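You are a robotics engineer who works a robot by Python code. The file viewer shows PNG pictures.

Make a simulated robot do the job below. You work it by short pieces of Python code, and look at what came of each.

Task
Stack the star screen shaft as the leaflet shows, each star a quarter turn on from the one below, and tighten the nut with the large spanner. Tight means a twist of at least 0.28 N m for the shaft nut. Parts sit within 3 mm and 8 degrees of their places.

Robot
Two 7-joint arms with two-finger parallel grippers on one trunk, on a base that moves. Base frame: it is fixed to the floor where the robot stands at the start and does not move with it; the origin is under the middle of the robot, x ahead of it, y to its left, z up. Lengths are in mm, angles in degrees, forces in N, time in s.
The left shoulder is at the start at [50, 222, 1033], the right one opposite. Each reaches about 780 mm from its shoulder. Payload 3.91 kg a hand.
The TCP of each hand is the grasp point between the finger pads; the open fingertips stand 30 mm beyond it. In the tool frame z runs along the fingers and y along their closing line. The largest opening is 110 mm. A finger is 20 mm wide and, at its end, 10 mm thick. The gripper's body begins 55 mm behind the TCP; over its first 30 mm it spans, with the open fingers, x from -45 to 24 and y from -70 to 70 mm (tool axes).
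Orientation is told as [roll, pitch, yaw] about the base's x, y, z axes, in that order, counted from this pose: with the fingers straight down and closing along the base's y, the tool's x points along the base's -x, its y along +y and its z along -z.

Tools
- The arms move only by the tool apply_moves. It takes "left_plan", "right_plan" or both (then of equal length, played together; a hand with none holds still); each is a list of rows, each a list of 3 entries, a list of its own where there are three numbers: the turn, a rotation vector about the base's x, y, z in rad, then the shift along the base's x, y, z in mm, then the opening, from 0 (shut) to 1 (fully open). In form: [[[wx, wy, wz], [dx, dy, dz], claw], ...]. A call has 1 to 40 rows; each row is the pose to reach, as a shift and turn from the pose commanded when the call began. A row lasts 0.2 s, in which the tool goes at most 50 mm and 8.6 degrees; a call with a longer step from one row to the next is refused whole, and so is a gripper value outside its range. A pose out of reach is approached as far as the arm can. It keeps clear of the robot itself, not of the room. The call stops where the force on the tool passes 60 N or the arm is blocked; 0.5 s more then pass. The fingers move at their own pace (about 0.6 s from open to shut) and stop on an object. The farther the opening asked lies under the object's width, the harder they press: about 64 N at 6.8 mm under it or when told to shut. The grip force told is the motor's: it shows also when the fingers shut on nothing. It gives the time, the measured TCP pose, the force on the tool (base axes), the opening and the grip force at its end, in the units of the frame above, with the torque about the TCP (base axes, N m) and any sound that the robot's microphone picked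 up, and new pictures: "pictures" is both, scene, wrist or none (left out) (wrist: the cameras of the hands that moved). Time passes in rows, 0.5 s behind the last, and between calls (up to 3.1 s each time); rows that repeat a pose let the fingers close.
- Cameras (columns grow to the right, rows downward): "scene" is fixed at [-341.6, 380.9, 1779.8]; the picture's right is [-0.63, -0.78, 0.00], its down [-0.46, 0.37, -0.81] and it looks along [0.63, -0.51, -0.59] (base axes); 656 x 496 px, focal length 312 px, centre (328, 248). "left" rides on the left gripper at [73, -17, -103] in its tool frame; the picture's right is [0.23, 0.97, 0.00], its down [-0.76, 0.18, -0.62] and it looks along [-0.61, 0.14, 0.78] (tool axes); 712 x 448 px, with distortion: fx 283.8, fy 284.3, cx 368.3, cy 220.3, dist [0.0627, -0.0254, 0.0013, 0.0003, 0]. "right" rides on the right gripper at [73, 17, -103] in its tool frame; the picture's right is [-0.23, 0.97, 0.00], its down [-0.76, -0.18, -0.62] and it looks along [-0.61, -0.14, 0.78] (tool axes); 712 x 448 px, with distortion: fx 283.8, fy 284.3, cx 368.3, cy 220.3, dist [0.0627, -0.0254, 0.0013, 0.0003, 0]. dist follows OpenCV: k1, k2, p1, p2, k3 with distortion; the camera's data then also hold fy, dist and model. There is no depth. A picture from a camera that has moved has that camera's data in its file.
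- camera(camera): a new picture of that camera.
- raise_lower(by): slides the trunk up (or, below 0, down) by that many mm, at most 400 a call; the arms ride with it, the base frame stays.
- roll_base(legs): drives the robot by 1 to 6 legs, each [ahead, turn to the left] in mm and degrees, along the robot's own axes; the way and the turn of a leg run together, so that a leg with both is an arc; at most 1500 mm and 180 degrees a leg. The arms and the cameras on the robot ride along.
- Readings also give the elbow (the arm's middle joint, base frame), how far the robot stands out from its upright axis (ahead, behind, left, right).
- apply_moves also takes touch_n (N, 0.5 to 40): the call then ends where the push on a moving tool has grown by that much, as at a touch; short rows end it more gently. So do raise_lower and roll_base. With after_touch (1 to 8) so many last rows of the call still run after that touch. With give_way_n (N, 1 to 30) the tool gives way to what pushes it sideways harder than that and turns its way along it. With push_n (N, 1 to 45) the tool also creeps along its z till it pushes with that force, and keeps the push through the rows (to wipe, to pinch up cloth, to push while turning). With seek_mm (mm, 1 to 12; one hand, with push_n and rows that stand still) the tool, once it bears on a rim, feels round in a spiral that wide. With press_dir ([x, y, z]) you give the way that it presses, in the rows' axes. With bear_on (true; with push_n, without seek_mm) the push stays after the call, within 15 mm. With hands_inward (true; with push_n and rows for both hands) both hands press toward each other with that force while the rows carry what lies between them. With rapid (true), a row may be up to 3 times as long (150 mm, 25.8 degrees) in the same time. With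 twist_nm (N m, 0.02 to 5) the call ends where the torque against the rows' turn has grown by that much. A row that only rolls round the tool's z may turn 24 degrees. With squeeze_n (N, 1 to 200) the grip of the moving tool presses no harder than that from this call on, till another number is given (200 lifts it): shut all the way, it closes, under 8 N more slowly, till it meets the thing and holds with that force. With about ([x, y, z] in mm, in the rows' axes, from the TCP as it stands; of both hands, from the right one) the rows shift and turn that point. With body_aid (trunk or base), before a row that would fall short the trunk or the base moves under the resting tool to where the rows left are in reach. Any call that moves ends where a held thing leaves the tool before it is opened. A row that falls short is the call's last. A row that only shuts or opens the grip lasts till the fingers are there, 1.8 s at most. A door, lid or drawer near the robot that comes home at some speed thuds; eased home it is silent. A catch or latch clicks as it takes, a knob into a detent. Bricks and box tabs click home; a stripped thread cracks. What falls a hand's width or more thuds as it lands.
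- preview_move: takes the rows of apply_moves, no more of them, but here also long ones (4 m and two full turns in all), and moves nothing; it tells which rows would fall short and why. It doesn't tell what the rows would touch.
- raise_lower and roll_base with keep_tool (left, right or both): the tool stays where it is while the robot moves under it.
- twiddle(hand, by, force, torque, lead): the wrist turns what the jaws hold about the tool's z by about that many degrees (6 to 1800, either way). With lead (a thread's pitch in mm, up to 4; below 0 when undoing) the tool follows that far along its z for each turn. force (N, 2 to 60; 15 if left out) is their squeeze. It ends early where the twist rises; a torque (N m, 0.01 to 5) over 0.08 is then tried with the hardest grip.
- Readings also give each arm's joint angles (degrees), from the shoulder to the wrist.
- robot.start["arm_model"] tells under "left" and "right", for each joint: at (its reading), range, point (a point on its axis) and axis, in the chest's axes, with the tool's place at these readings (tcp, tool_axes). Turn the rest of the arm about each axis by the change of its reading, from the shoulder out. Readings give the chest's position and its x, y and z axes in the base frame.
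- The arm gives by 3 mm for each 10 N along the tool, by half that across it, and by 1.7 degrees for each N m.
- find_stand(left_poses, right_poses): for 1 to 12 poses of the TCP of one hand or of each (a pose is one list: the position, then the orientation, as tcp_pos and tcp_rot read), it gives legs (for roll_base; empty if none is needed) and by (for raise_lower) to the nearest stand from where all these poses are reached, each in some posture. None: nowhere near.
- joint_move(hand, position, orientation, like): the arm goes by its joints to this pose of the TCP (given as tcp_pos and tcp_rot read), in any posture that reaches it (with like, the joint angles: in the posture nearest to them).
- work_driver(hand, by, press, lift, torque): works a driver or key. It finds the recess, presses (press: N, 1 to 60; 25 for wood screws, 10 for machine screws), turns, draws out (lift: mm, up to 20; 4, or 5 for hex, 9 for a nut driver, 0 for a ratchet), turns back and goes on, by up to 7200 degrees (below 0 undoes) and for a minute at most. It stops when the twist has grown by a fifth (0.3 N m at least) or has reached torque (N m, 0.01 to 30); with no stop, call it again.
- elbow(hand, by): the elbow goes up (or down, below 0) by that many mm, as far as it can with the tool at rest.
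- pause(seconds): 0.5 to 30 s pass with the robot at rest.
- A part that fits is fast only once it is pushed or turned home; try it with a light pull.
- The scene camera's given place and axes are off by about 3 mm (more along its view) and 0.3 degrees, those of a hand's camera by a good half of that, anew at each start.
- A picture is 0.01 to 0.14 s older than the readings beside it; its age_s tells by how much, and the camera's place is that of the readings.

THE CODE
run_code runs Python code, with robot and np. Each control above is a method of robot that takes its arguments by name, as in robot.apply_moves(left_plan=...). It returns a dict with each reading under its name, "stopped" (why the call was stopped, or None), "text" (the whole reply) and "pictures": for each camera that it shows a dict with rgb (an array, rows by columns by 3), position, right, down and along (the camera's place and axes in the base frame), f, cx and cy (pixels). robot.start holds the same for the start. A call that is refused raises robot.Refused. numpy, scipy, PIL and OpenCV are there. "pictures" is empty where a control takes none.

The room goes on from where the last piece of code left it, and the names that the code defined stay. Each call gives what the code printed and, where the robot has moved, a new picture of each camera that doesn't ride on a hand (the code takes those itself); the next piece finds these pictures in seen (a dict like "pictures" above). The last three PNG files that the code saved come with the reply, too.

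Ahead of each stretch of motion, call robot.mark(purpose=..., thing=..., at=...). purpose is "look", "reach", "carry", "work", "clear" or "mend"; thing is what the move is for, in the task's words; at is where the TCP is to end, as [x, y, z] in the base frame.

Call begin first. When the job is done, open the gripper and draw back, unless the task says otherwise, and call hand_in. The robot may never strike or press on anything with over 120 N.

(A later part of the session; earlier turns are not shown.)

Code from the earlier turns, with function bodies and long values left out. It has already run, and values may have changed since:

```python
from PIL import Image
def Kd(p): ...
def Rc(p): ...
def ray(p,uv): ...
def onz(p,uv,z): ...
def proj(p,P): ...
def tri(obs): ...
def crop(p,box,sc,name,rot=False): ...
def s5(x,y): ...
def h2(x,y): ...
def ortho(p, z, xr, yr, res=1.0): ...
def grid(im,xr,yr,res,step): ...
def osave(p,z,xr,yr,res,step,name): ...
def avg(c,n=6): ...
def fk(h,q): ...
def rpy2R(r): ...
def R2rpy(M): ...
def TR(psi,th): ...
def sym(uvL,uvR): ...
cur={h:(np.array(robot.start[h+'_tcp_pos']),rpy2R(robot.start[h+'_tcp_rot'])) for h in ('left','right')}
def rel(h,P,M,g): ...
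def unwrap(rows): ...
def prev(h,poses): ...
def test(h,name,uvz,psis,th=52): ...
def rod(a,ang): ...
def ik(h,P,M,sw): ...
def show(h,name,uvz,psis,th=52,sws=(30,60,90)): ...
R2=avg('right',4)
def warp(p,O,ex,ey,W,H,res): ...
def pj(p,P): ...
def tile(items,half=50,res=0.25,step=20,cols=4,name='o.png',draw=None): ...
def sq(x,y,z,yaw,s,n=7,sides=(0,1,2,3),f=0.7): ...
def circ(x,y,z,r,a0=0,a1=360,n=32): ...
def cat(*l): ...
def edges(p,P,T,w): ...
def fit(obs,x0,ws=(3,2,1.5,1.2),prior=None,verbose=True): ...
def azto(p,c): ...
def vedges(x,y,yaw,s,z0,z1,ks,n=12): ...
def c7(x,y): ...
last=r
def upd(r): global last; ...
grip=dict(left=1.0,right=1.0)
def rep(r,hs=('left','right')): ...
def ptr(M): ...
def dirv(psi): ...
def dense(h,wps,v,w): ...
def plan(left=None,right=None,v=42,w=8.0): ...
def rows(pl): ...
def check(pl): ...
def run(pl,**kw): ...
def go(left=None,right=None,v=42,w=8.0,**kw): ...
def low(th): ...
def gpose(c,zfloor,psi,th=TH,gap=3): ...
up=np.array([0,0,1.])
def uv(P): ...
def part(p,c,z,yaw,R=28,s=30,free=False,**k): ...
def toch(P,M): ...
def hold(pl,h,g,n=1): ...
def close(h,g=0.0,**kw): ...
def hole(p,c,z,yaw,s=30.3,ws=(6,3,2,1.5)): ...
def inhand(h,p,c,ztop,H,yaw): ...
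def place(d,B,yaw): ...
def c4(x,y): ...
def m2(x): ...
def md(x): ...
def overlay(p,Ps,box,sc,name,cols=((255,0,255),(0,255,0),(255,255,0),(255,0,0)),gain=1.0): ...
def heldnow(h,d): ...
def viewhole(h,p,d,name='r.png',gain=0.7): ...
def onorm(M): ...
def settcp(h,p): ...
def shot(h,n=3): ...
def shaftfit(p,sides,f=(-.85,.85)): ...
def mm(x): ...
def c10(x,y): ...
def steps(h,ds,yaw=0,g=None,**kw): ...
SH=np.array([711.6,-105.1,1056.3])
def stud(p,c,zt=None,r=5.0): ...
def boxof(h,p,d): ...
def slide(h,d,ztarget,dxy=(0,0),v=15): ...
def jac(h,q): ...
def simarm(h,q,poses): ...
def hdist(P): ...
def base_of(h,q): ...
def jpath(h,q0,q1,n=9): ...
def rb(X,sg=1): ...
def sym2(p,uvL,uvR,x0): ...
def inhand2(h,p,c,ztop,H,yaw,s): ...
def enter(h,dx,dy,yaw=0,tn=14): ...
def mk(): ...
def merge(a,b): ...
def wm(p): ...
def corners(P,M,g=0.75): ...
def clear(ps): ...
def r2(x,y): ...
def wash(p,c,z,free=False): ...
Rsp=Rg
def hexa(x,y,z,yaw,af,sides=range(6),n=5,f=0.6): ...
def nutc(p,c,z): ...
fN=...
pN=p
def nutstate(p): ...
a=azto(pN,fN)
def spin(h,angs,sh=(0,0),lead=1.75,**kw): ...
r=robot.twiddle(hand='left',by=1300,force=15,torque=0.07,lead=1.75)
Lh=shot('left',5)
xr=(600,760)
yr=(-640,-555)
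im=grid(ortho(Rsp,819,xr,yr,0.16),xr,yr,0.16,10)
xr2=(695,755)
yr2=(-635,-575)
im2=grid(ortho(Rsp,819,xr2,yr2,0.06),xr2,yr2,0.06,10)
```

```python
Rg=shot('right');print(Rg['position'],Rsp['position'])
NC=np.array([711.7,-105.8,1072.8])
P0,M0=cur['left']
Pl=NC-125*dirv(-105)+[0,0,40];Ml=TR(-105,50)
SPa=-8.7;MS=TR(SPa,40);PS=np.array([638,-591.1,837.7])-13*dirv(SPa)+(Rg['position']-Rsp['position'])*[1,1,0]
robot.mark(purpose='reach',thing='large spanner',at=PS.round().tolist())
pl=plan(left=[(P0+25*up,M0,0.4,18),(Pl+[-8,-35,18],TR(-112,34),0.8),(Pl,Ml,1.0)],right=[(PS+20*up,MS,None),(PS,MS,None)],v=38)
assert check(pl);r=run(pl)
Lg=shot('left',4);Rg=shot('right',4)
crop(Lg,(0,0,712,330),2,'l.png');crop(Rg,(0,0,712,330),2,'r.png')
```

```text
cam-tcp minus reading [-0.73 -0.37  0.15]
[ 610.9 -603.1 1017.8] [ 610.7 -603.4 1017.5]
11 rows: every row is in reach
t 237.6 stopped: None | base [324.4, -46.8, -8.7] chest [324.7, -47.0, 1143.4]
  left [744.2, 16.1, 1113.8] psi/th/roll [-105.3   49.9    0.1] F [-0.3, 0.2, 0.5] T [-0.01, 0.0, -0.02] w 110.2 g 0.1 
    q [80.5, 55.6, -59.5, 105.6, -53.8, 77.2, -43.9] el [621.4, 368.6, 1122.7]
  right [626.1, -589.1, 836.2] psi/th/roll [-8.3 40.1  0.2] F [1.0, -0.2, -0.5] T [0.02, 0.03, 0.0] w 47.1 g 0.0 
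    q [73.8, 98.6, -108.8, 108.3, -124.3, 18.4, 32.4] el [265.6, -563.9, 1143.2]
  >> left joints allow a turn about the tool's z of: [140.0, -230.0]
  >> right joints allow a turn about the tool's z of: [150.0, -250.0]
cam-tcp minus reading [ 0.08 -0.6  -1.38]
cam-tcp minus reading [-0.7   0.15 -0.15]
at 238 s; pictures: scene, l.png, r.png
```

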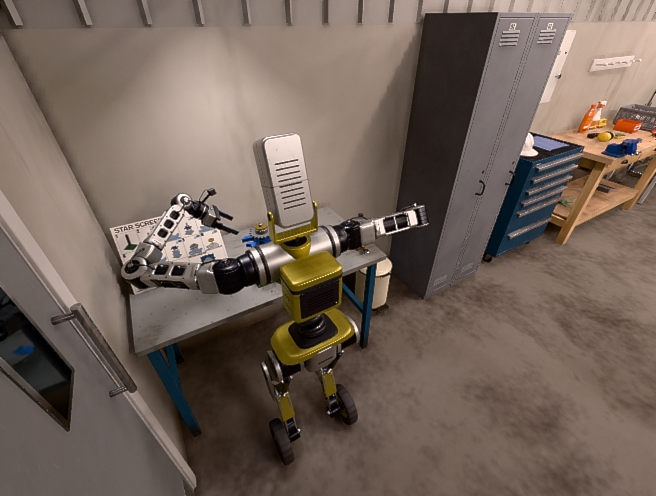

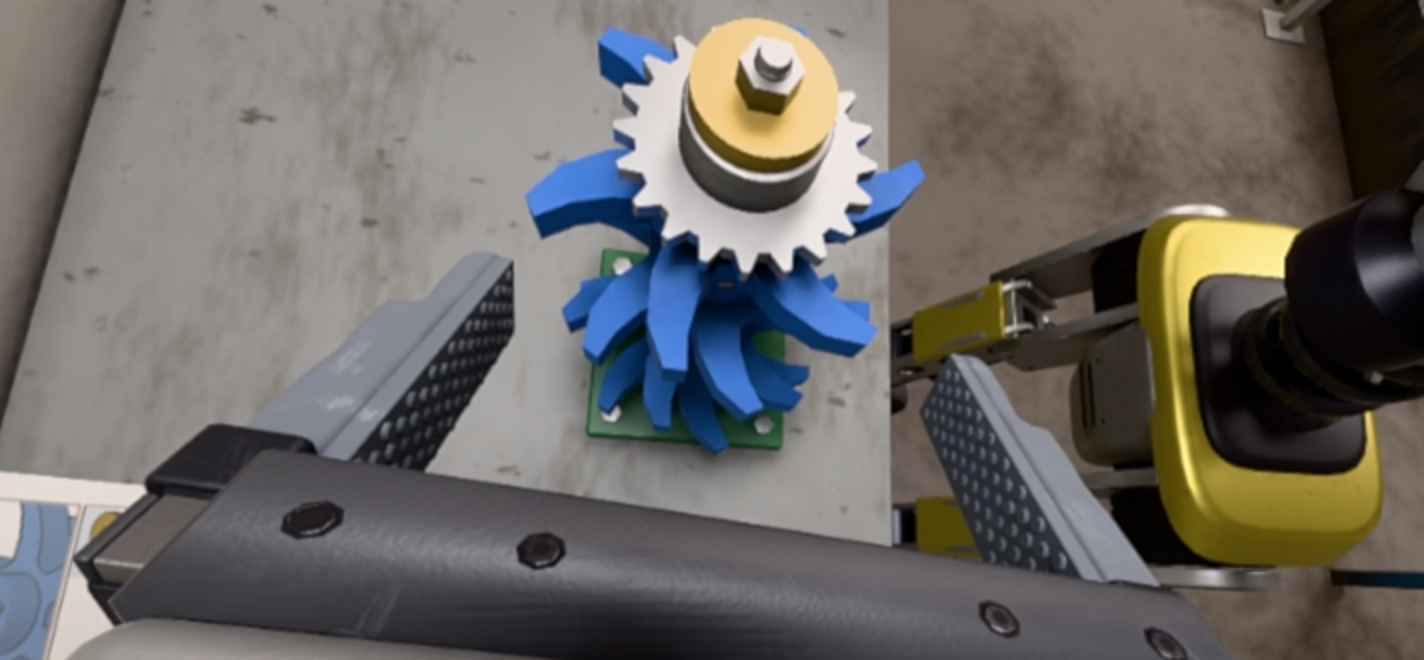

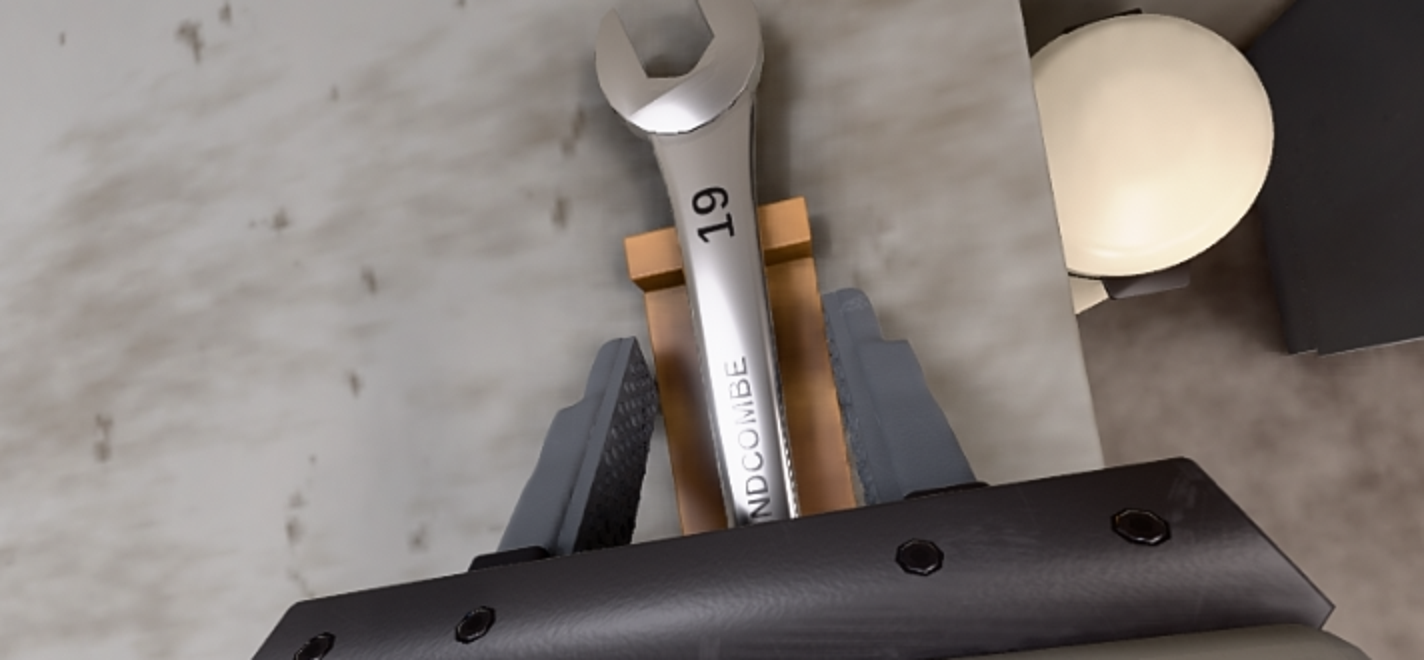

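```python
def seg(a,b,n):
    a,b=np.array(a,float),np.array(b,float);t=(b-a)/np.linalg.norm(b-a);return a+np.linspace(0,1,n)[:,None]*(b-a),np.tile(t,(n,1))
def jaw(x,y,z,yaw,w,n=9,l=8):
    c=np.array([x,y,z]);f=dirv(yaw);s=dirv(yaw+90);o=[]
    for k in (1,-1):
        o.append(seg(c-4.2*f+k*w/2*s,c+l*f+k*w/2*s,n))
        a=c-5.6*f+k*w/2*s;b=c-10.8*f;o.append(seg(a+0.15*(b-a),a+0.7*(b-a),5))
    return cat(*o)
J0=fit([(Rg,lambda x:jaw(*x)),(Rsp,lambda x:jaw(*x))],[724,-601.4,820.5,6.5,19.4],ws=(3,2,1.5,1.2))
for p in (Rsp,Rg): fit([(p,lambda x:jaw(x[0],x[1],821,x[2],x[3]))],[724,-601.4,6.5,19.4],ws=(3,2,1.5,1.2))
Rpre=Rg
r=close('right')
pS=shot('right',5);Sg=cur['right']
J1=fit([(pS,lambda x:jaw(x[0],x[1],821,x[2],x[3]))],[724,-601.4,6.5,19.4],ws=(5,3,2,1.5,1.2))
overlay(pS,[jaw(J1[0],J1[1],821,J1[2],J1[3])[0]],(270,0,460,270),4,'r.png')
```

```text
[ 725.98 -601.37  816.13    7.76   20.14] rms 0.20 n 52/56
[ 723.38 -601.44    7.53   19.71] rms 0.18 n 28/28
[ 722.45 -601.4     7.89   19.46] rms 0.16 n 24/28
t 238.3 stopped: None | base [324.4, -46.8, -8.7] chest [324.6, -46.9, 1143.4]
  right [626.0, -589.1, 836.3] psi/th/roll [-8.5 39.6 -0.2] F [-0.2, 0.5, 0.1] T [-0.02, -0.06, -0.02] w 19.6 g 64.1 
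    q [73.4, 98.5, -108.1, 108.1, -122.1, 18.8, 30.6] el [265.2, -563.6, 1145.3]
  >> left_mean force: [0.08, -0.23, 0.14]
  >> right_mean force: [0.12, 0.28, 0.18]
  >> right joints allow a turn about the tool's z of: [150.0, -250.0]
cam-tcp minus reading [0.2  0.18 0.56]
[ 724.07 -600.02    7.92   19.58] rms 0.14 n 24/28
at 238 s; pictures: scene, r.png
```

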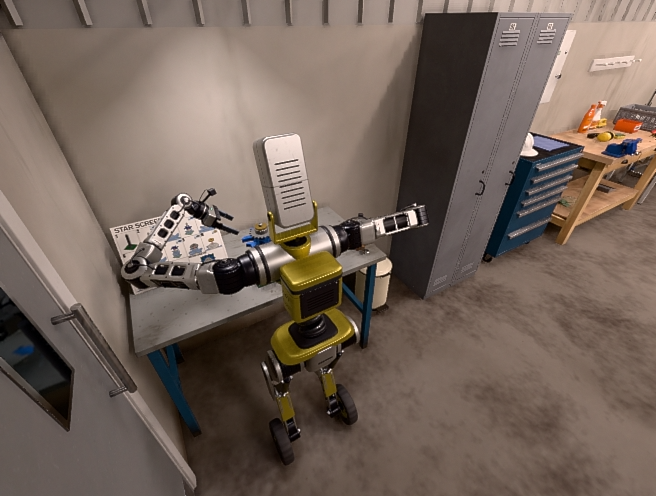

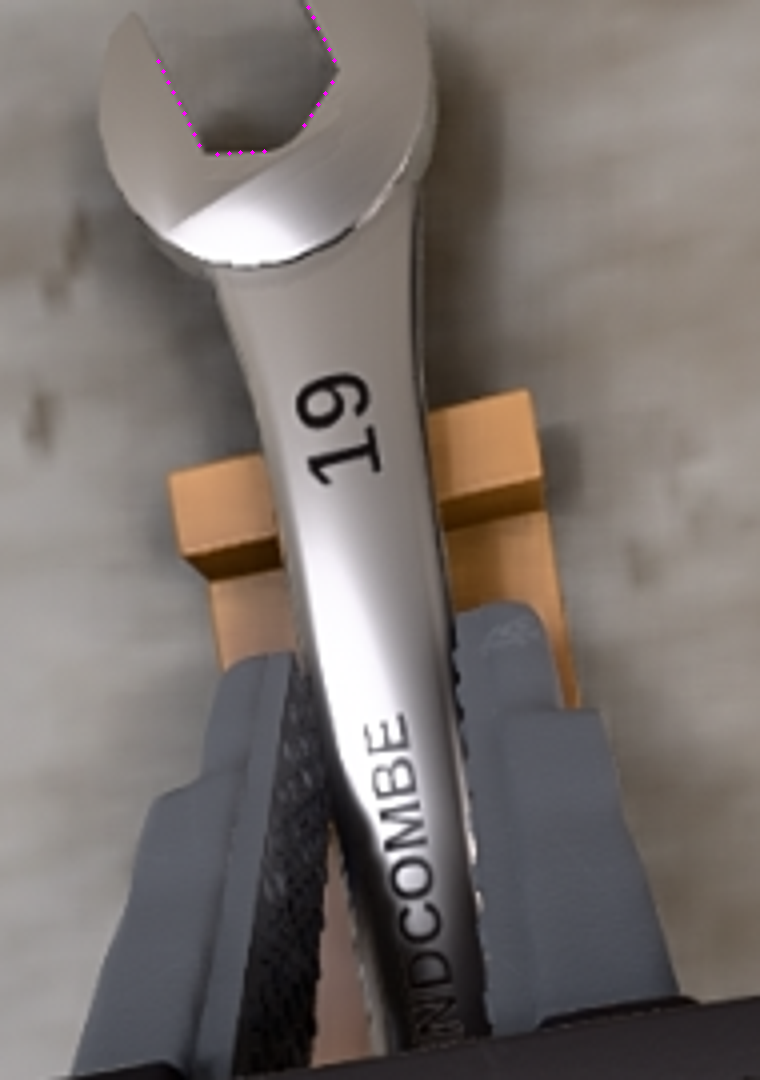

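```python
P,M=cur['right']
hs=dict(b=(np.r_[J1[:2],821]-P)@M,M=M.T@rod([0,0,1],np.radians(J1[2])),H=0,s=19.5)
JA=109.4
Pa,Mt=place(hs,np.array([711.5,-105.3,1085])-25*dirv(JA),JA);print(Pa,ptr(Mt))
robot.mark(purpose='carry',thing='large spanner',at=(Pa+24*dirv(JA)-8*up).round().tolist())
pl=plan(right=[(P+40*up,None,None,22),([680,-440,1020],TR(45,39.6),None),(Pa-70*dirv(JA-10)+12*up,TR(86,39.6),None),(Pa-20*dirv(JA)+5*up,Mt,None,30),(Pa,Mt,None,14)],v=42)
print([(int(np.hypot(*(P_+M_@hs['b']-SH)[:2])),int((P_+M_@hs['b'])[2])) for P_,M_,g in pl['right']])
assert check(pl);r=run(pl)
Rh=shot('right',5);Lh=shot('left',5);B,y,Mp=heldnow('right',hs);print(B,y)
overlay(Rh,[jaw(*B,y,19.58)[0]],(270,0,420,110),8,'r.png');crop(Lh,(320,0,450,100),9,'l.png')
```

```text
[ 728.42 -227.   1100.86] [93.04 39.72 -0.13]
[(495, 829), (495, 846), (489, 868), (467, 889), (436, 911), (400, 932), (360, 953), (320, 974), (282, 994), (248, 1014), (215, 1036), (183, 1060), (152, 1080), (121, 1093), (90, 1096), (57, 1092), (36, 1088), (27, 1086), (25, 1085)]
19 rows: every row is in reach
t 242.5 stopped: None | base [324.4, -46.8, -8.7] chest [324.5, -48.2, 1143.4]
  right [728.4, -228.0, 1101.6] psi/th/roll [92.6 40.1  0.2] F [-1.0, -0.2, -1.8] T [-0.05, 0.02, -0.01] w 19.6 g 63.7 
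    q [94.7, 48.9, -76.7, 98.0, -53.8, 80.0, -49.6] el [513.4, -516.5, 1161.9]
  >> right joints allow a turn about the tool's z of: [260.0, -130.0]
cam-tcp minus reading [-0.25  0.   -1.24]
cam-tcp minus reading [ 1.66 -0.71 -0.72]
[ 720.65 -129.67 1085.23] 108.78593410473769
at 243 s; pictures: scene, r.png, l.png
```

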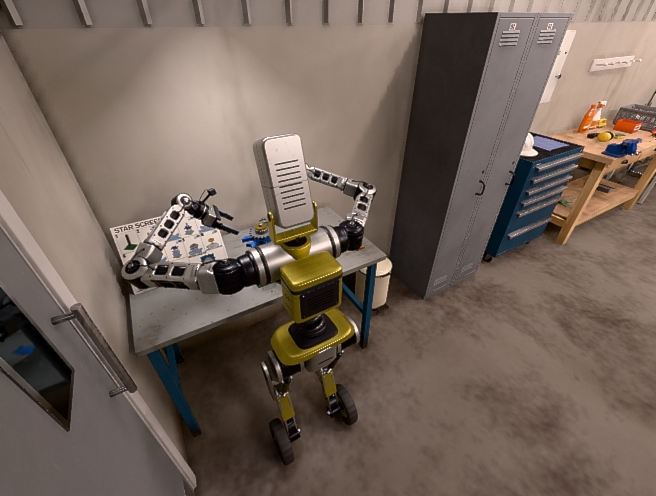

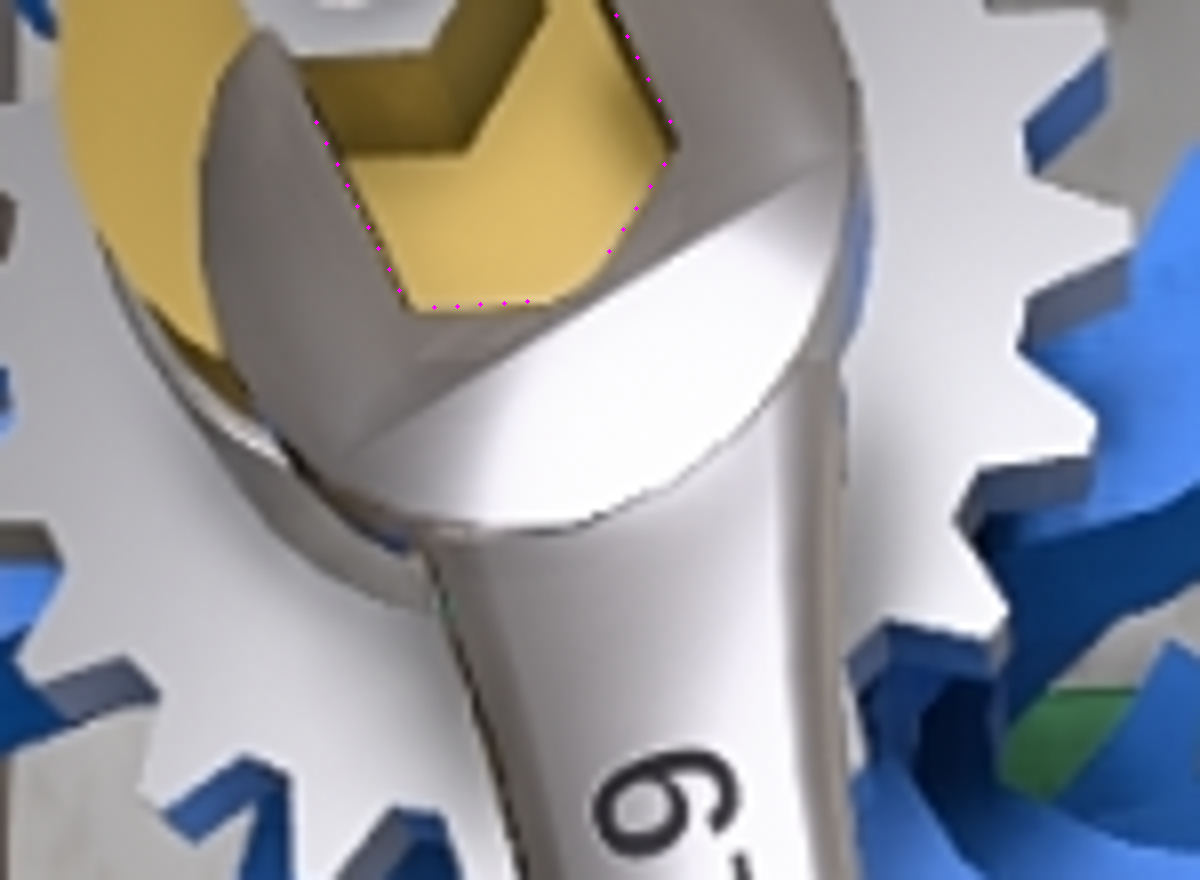

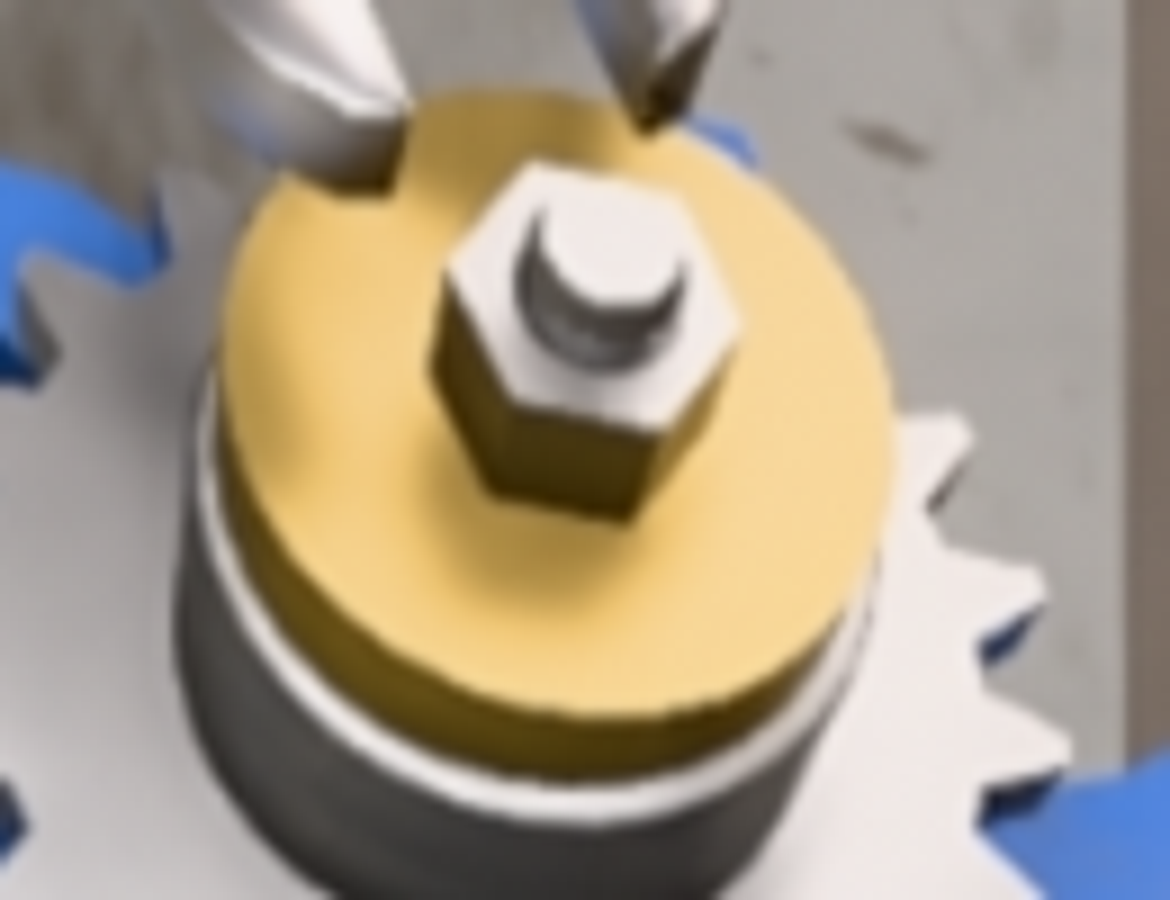

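```python
NT=np.array([711.5,-105.3,1077.6])
def c8(x,y): return (270+x/8-.5,y/8-.5)
def c9(x,y): return (320+x/9-.5,y/9-.5)
def regL(p,yaw,sides=range(6),bs=(2,)):
    f=fit([(p,lambda x:cat(hexa(x[0],x[1],NT[2],x[2],x[3],sides,n=7),hexa(x[0],x[1],x[4],x[2],x[3],bs,n=7)))],[712,-107,yaw,19,1068],ws=(4,2,1.5,1.2))
    q=dict(p);q['position']=p['position']+np.r_[NT[:2]-f[:2],0];return q,f
Lq,fl=regL(Lh,-40.6)
ct=onz(Rh,c8(432,50),NT[2]);cb=onz(Rh,c8(468,152),1068);print(ct,cb)
c0=ct+10.97*dirv(109.4)
fr=fit([(Rh,lambda x:cat(*[seg(np.r_[x[:2],z]-10.97*dirv(x[2])+1.2*dirv(x[2]+k*60),np.r_[x[:2],z]-10.97*dirv(x[2])+l*dirv(x[2]+k*60),8) for z,k,l in ((NT[2],1,8),(NT[2],-1,3),(x[3],1,7),(x[3],-1,9))]))],[c0[0],c0[1],109.4,1068],ws=(2,1.5,1.2))
Rq=dict(Rh);Rq['position']=Rh['position']+np.r_[NT[:2]-fr[:2],0]
print('tip top',tri([(Rq,c8(266,29)),(Lq,c9(672,50))]))
for z in (1083,1085,1087):
    j=fit([(Rq,lambda x:jaw(x[0],x[1],z,x[2],x[3]))],[B[0],B[1],y,19.5],ws=(5,3,2,1.2),verbose=False)
    t=onz(Lq,c9(412,108),z);d=NT[:2]-j[:2]
    print(z,j,'along %.2f lateral %.2f'%(d@dirv(j[2])[:2],d@dirv(j[2]+90)[:2]),'| left cam: right jaw tip along %.2f lat %.2f'%((t[:2]-j[:2])@dirv(j[2])[:2],(t[:2]-j[:2])@dirv(j[2]+90)[:2]))
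t=onz(Rsp,(320+303/7-.5,30+100/7-.5),821);print('that tip on the rest',(t[:2]-[723.38,-601.44])@dirv(7.6)[:2],(t[:2]-[723.38,-601.44])@dirv(97.6)[:2])
t=onz(Lq,c9(412,108),1085)
for z in (1076,1077,1078): print(z,onz(Lq,c9(392,196),z)-t)
```

```text
[ 713.2  -108.34  -40.34   19.47 1068.32] rms 0.14 n 49/49
[ 715.34 -116.29 1077.6 ] [ 715.01 -116.05 1068.  ]
[ 711.32 -105.92  109.5  1068.1 ] rms 0.09 n 26/32
tip top (array([ 706.4, -117.8, 1085. ]), [array([-0.2, -0. ]), array([-0.2,  0. ])])
1083 [ 721.78 -130.48  108.14   19.41] along 27.12 lateral 1.93 | left cam: right jaw tip along 14.50 lat -8.13
1085 [ 720.97 -129.08  111.06   19.  ] along 25.60 lateral 0.30 | left cam: right jaw tip along 14.20 lat -10.37
1087 [ 721.25 -130.54  111.37   18.59] along 27.05 lateral -0.12 | left cam: right jaw tip along 17.31 lat -12.00
that tip on the rest 15.647586121828823 -11.180260369758448
1076 [-0.24 -2.02 -9.  ]
1077 [ 0.02 -1.03 -8.  ]
1078 [ 0.29 -0.05 -7.  ]
at 243 s; pictures: none, as the robot has not moved
```

```python
robot.mark(purpose='work',thing='shaft nut, with the large spanner',at=(cur['right'][0]+25*dirv(109.5)-8*up).round().tolist())
ab=(cur['right'][1]@hs['b']).tolist()
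f_,s_=dirv(109.5),dirv(199.5)
pts=[(0.3,0.5,-3),(1,0.9,-6.5),(2.5,0.9,-7.8)]+[(a,0.9,-7.8) for a in (4.5,7,10,14,18,21.5,23.8,25)]
r=robot.apply_moves(right_plan=[[[0,0,float(np.radians(0.7))],(a*f_+b*s_+c*up).tolist(),0] for a,b,c in pts],about=ab,touch_n=7);upd(r);rep(r,('right',))
def both():
    global Rh,Lh,B,y
    Rh=shot('right',4);Lh=shot('left',4);B,y,Mp=heldnow('right',hs);print(B,y)
    overlay(Rh,[jaw(*B,y,19.58)[0]],(270,0,420,110),6,'r.png');crop(Lh,(320,0,450,100),8,'l.png')
both()
```

```text
t 244.9 stopped: None | base [324.4, -46.8, -8.7] chest [324.5, -48.6, 1143.4]
  right [720.7, -205.8, 1093.2] psi/th/roll [93.3 39.9 -0.1] F [-0.1, -3.8, -2.2] T [-0.14, -0.01, 0.01] w 19.6 g 63.5 
    q [94.1, 47.1, -77.0, 100.8, -55.2, 77.6, -46.7] el [520.1, -512.0, 1163.9]
  >> right joints allow a turn about the tool's z of: [260.0, -130.0]
cam-tcp minus reading [ 0.58 -0.2  -0.02]
cam-tcp minus reading [ 1.77 -0.75 -0.73]
[ 712.37 -107.89 1077.49] 109.57288053592762
at 245 s; pictures: scene, r.png, l.png
```

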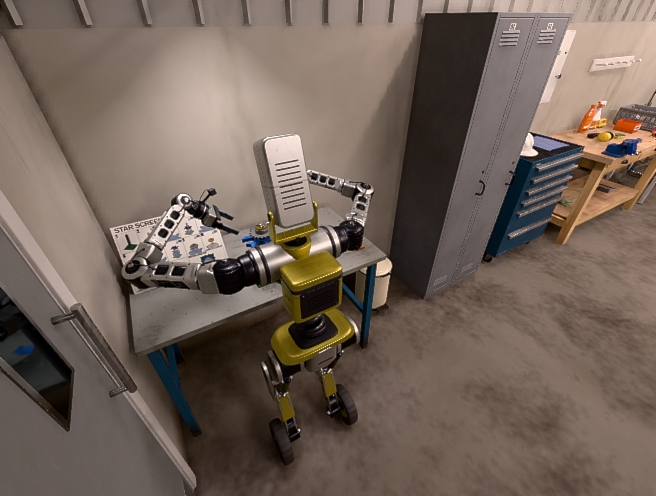

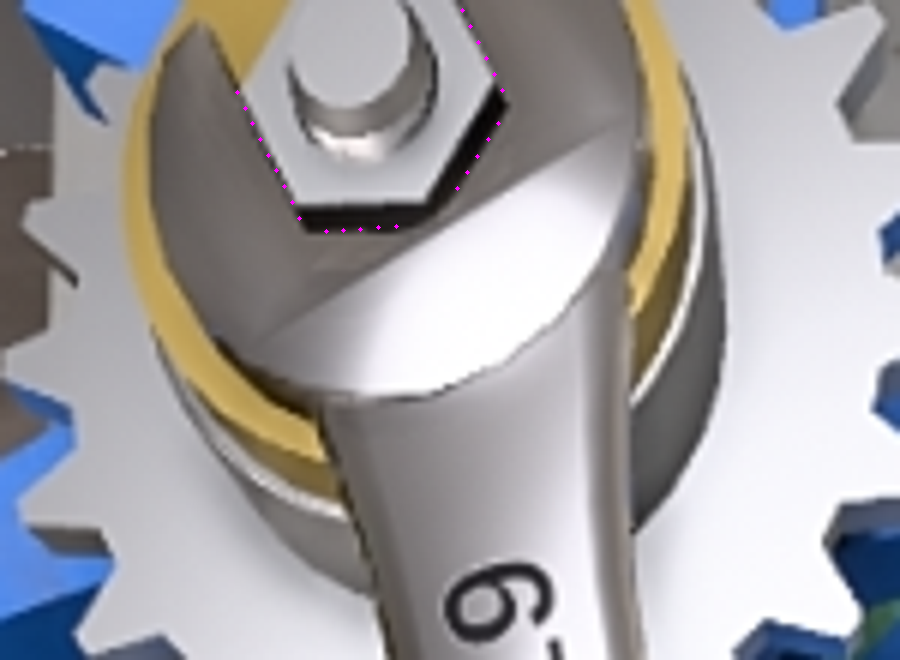

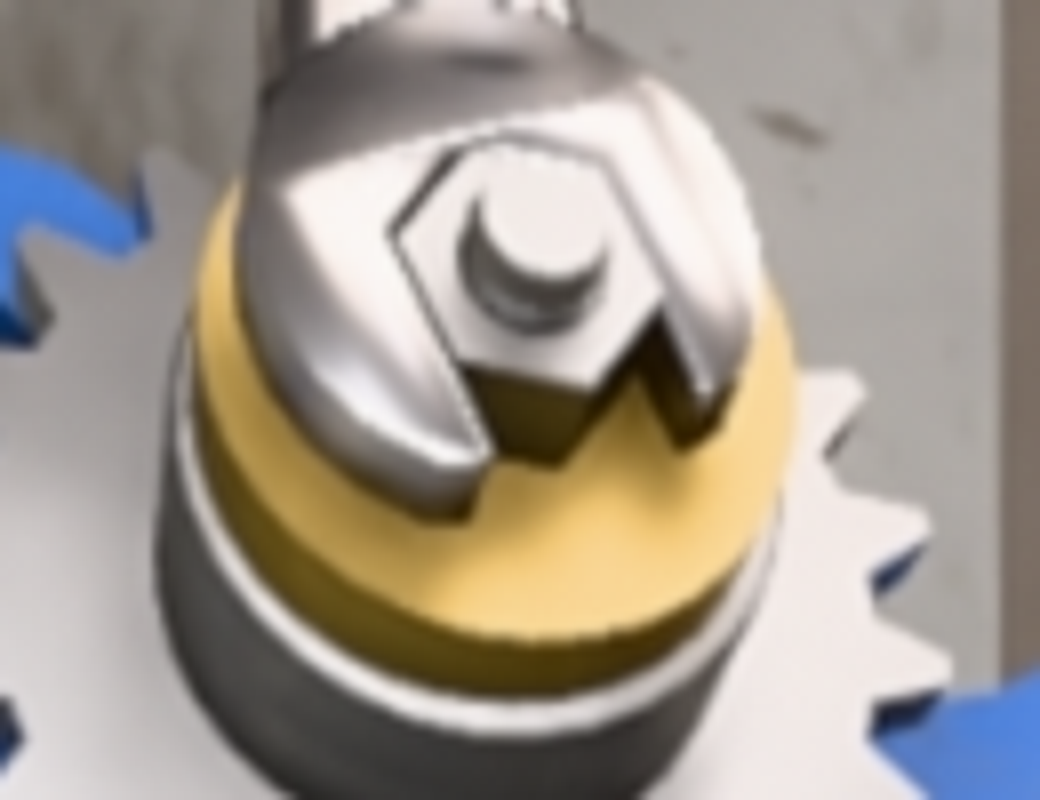

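```python
NA=np.array([711.4,-105.6,1073.5]);turned=0;Lref=Lh
abt=(NA-cur['right'][0])@cur['right'][1]
def tq(r):
    P=np.array(r['right_tcp_pos']);Fm=np.array(r.get('right_mean force',r['right_force']));T=np.array(r.get('right_mean torque',r['right_torque']))
    return T[2]+np.cross((P-NA)/1000,Fm)[2]
def turn(angs,sh=np.zeros(3),**kw):
    ab=(cur['right'][1]@abt).tolist()
    r=robot.apply_moves(right_plan=[[[0,0,-float(np.radians(a))],[float(x) for x in sh],0] for a in angs],about=ab,**kw);upd(r);rep(r,('right',));print('torque about nut %.3f'%tq(r));return r
r=turn(list(np.linspace(0.25,4,16))+[4,4,4],-0.3*f_,twist_nm=0.25)
both()
```

```text
t 248.8 stopped: None | base [324.4, -46.8, -8.7] chest [324.6, -48.5, 1143.4]
  right [714.4, -206.1, 1093.5] psi/th/roll [89.5 39.6 -0.1] F [1.7, -3.3, -1.7] T [-0.1, 0.05, -0.08] w 19.6 g 64.2 
    q [94.7, 49.2, -77.2, 104.6, -56.7, 75.1, -41.8] el [510.2, -517.4, 1167.5]
  >> left_mean force: [0.07, -0.03, -0.01]
  >> right_mean force: [0.93, -3.54, -2.21]
  >> right joints allow a turn about the tool's z of: [250.0, -140.0]
torque about nut 0.003
cam-tcp minus reading [ 0.18  0.98 -0.2 ]
cam-tcp minus reading [ 1.74 -0.66 -0.83]
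[ 712.3  -106.7  1077.14] 105.72853058325559
at 249 s; pictures: scene, r.png, l.png
```

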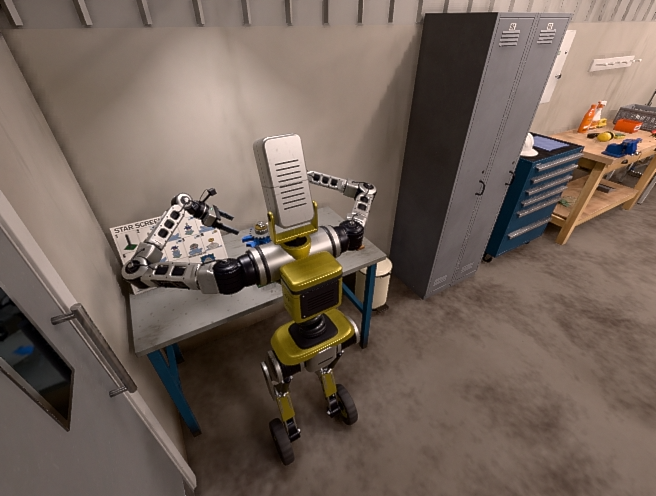

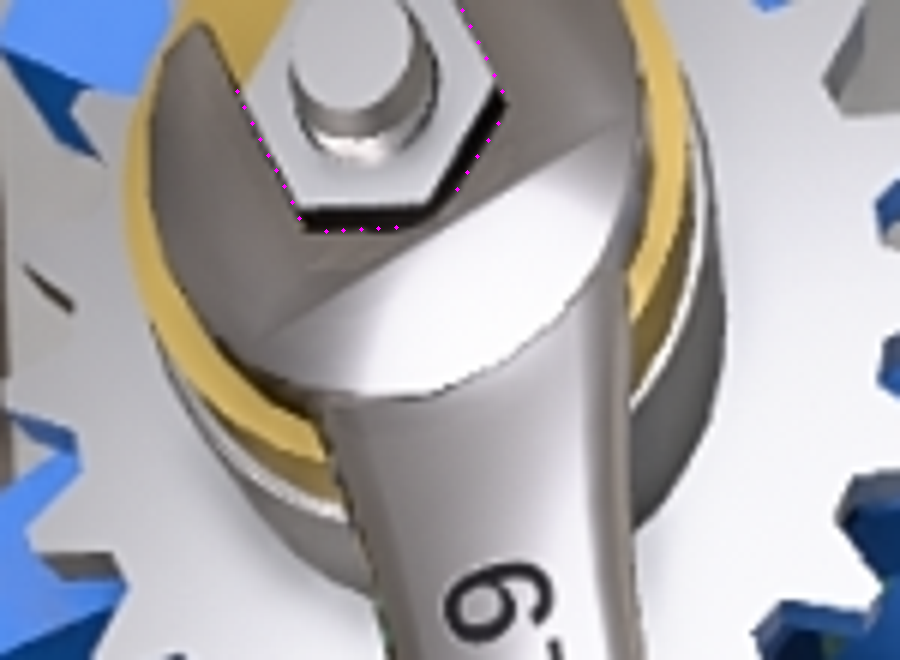

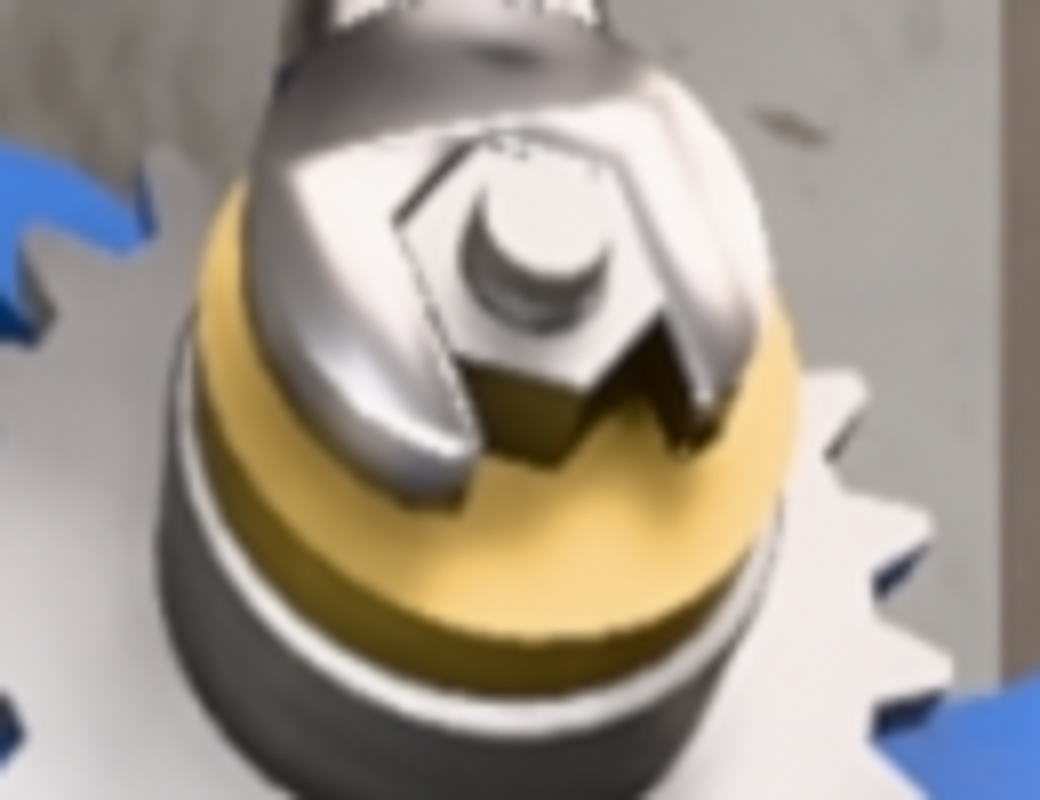

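```python
r=turn(list(np.linspace(0.3,6,20))+[6,6,6],twist_nm=0.3)
both()
def nutang(p,a0):
    f=fit([(p,lambda x:cat(hexa(x[0],x[1],NT[2],x[2],19.47,(2,3),n=9),hexa(x[0],x[1],1068.32,x[2],19.47,(2,),n=7,f=.4)))],[fl[0],fl[1],a0],ws=(2,1.5,1.2),verbose=False);return f
print(nutang(Lref,-40.3),nutang(Lh,-44))
```

```text
t 253.6 stopped: None | base [324.4, -46.8, -8.7] chest [324.6, -48.6, 1143.4]
  right [703.6, -204.1, 1093.4] psi/th/roll [83.1 39.6 -0.2] F [1.7, -4.3, -0.7] T [-0.11, 0.03, -0.09] w 19.6 g 64.0 
    q [95.4, 52.5, -77.4, 110.4, -59.4, 71.0, -33.6] el [498.2, -525.2, 1166.6]
  >> left_mean force: [-0.15, -0.05, 0.23]
  >> right_mean force: [0.59, -4.57, -1.51]
  >> right joints allow a turn about the tool's z of: [240.0, -140.0]
torque about nut 0.004
cam-tcp minus reading [ 0.57 -1.3   0.56]
cam-tcp minus reading [ 1.75 -0.74 -0.73]
[ 712.5  -107.25 1078.14] 99.54170585414899
[ 713.18 -108.25  -39.66] [ 713.03 -108.2   -49.74]
at 254 s; pictures: scene, r.png, l.png
```

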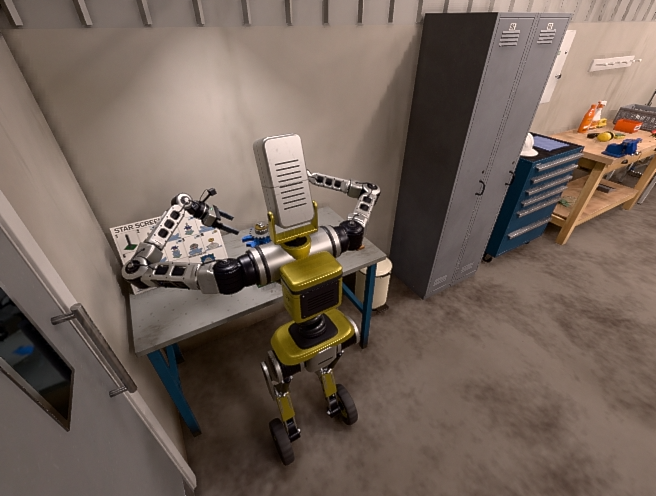

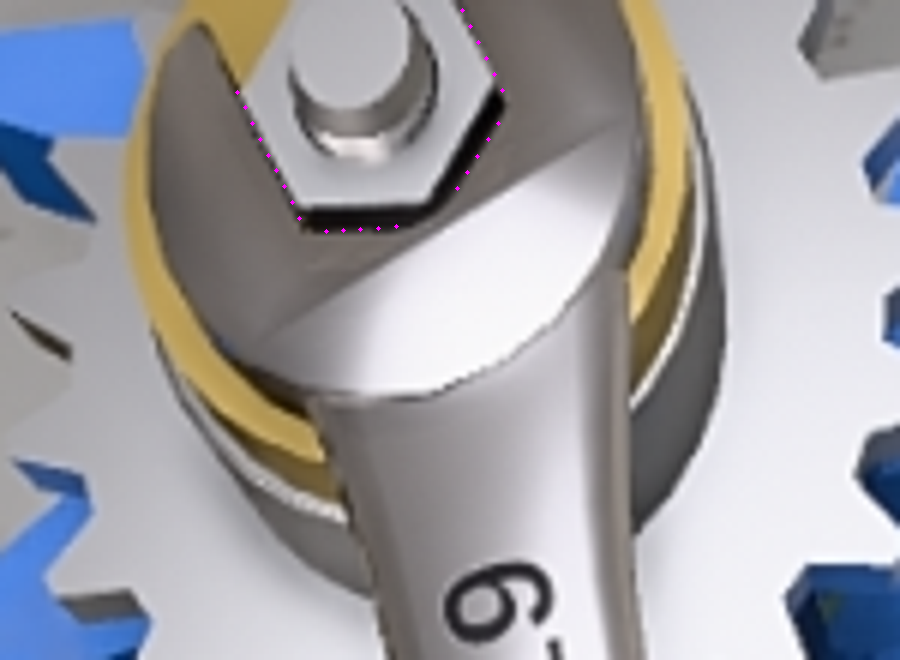

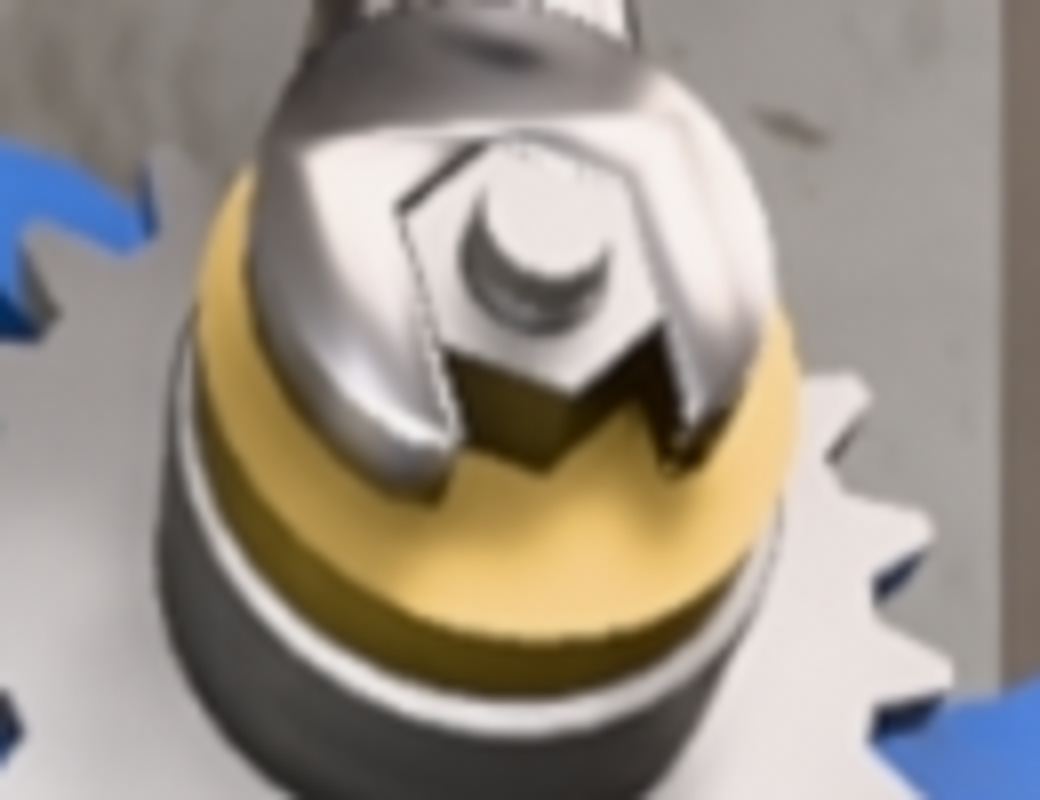

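```python
r=turn(list(np.linspace(0.6,21,35))+[21,21,21],-0.5*dirv(95),twist_nm=0.25)
both();print(nutang(Lh,y-149.3))
```

```text
t 261.3 stopped: None | base [324.4, -46.8, -8.7] chest [324.6, -48.3, 1143.4]
  right [668.6, -195.7, 1092.5] psi/th/roll [62.5 40.1 -0.3] F [1.0, -1.6, -1.8] T [-0.07, 0.04, -0.08] w 19.6 g 63.6 
    q [99.9, 59.3, -79.4, 128.4, -73.5, 61.6, -0.2] el [465.2, -545.4, 1175.5]
  >> left_mean force: [0.17, 0.17, -0.2]
  >> right_mean force: [1.45, -1.34, -2.12]
  >> right joints allow a turn about the tool's z of: [200.0, -170.0]
torque about nut 0.108
cam-tcp minus reading [ 0.28 -0.32 -0.3 ]
cam-tcp minus reading [ 1.74 -0.69 -0.72]
[ 711.5  -107.08 1077.16] 78.7483782385951
[ 713.11 -108.08  -70.77]
at 261 s; pictures: scene, r.png, l.png
```

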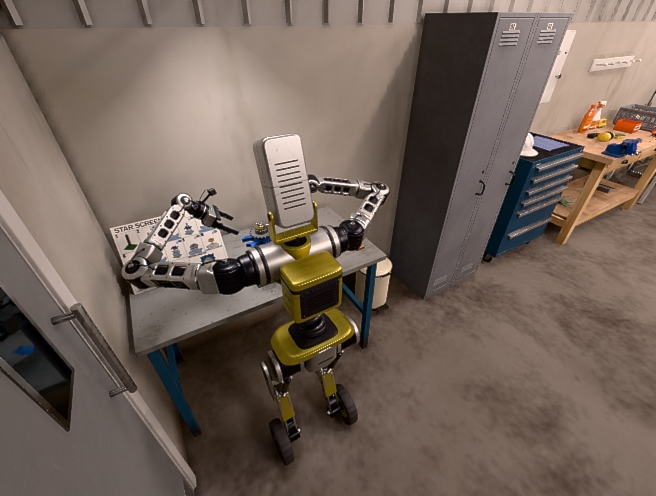

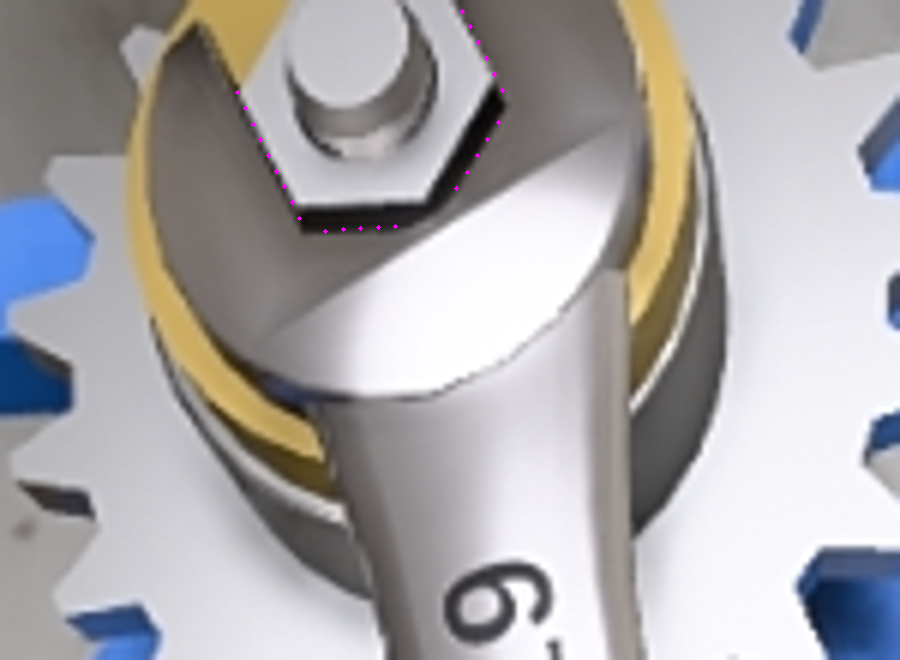

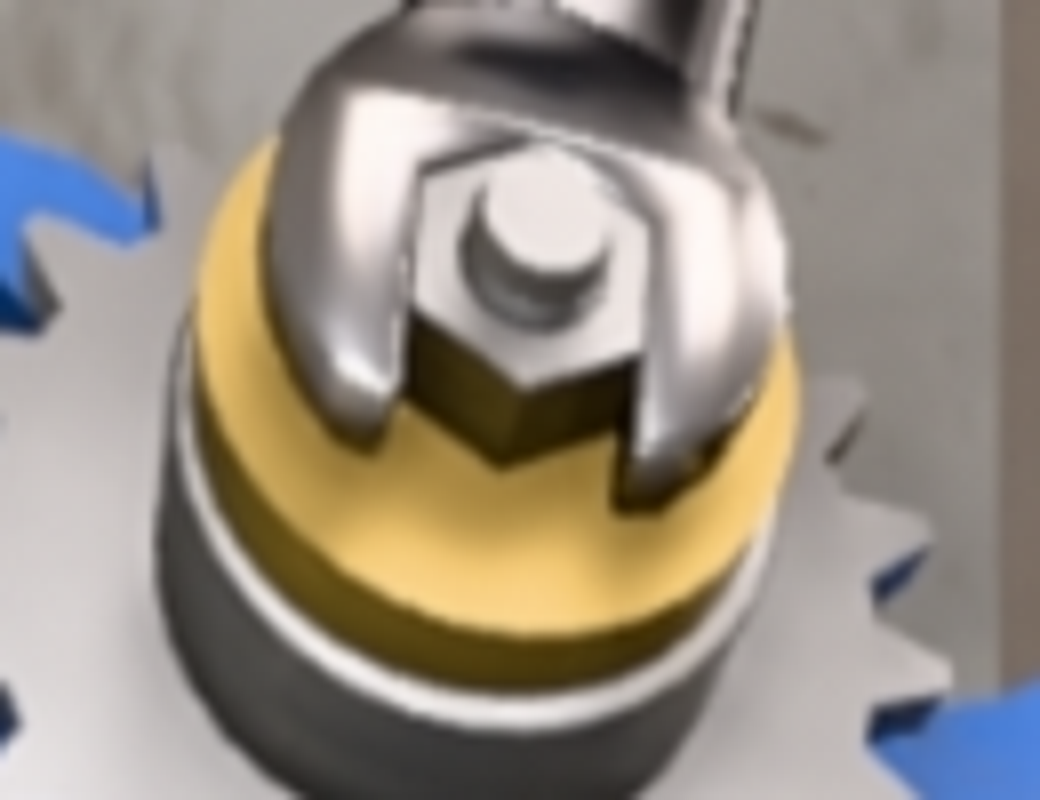

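```python
P,M=cur['right']
def arc(a): Rz=rod([0,0,1],-np.radians(a));return NA+Rz@(P-NA),Rz@M
for a in (15,20,25,30): print(a,prev('right',[arc(b) for b in np.linspace(5,a,5)])[:160],simarm('right',last['right_joint angles'],[arc(b) for b in np.linspace(2,a,8)])[-1][0].round())
```

```text
15 every row is in reach [105.  58. -81. 139. -87.  62.  30.]
20 every row is in reach [107.  56. -82. 141. -92.  64.  41.]
25 every row is in reach [108.  53. -82. 143. -95.  67.  51.]
30 right hand would fall short: row 5 (row 5: joint 4 at its end (1 is at the shoulder); short by 4.0 mm and 2.0 degrees; the last pose is in reach with the trunk  [110.  49. -82. 145. -98.  70.  61.]
at 261 s; pictures: scene
```

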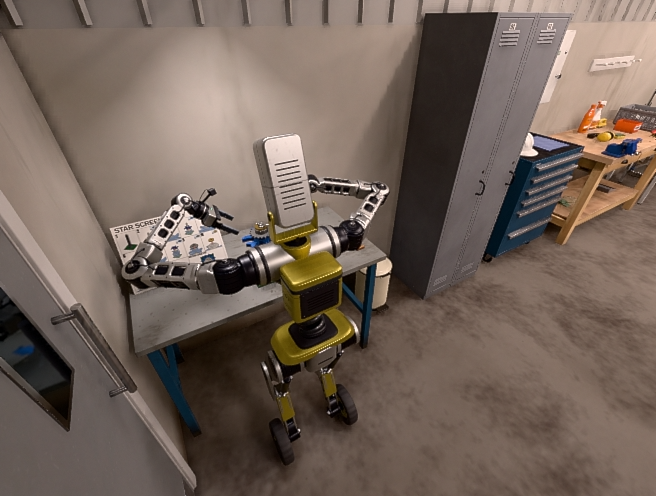

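```python
r=turn(list(np.linspace(0.6,20,33))+[20,20,20],twist_nm=0.28)
both();print(nutang(Lh,y-149.3))
```

```text
t 268.6 stopped: None | base [324.4, -46.8, -8.7] chest [325.1, -47.4, 1144.6]
  right [639.8, -174.8, 1092.4] psi/th/roll [42.4 39.8 -0.4] F [4.6, 0.4, -2.1] T [0.07, 0.05, -0.12] w 19.6 g 64.7 
    q [107.4, 55.7, -82.2, 141.2, -91.0, 64.0, 40.7] el [476.0, -535.6, 1201.6]
  >> left_mean force: [0.51, 0.07, 0.17]
  >> right_mean force: [4.07, 0.56, -2.32]
  >> right joints allow a turn about the tool's z of: [130.0, -210.0]
torque about nut 0.122
cam-tcp minus reading [ 0.54 -0.89  0.64]
cam-tcp minus reading [ 1.7  -0.73 -0.8 ]
[ 710.89 -106.88 1077.53] 58.64669642493663
[ 713.24 -108.04  -90.61]
at 269 s; pictures: scene, r.png, l.png
```

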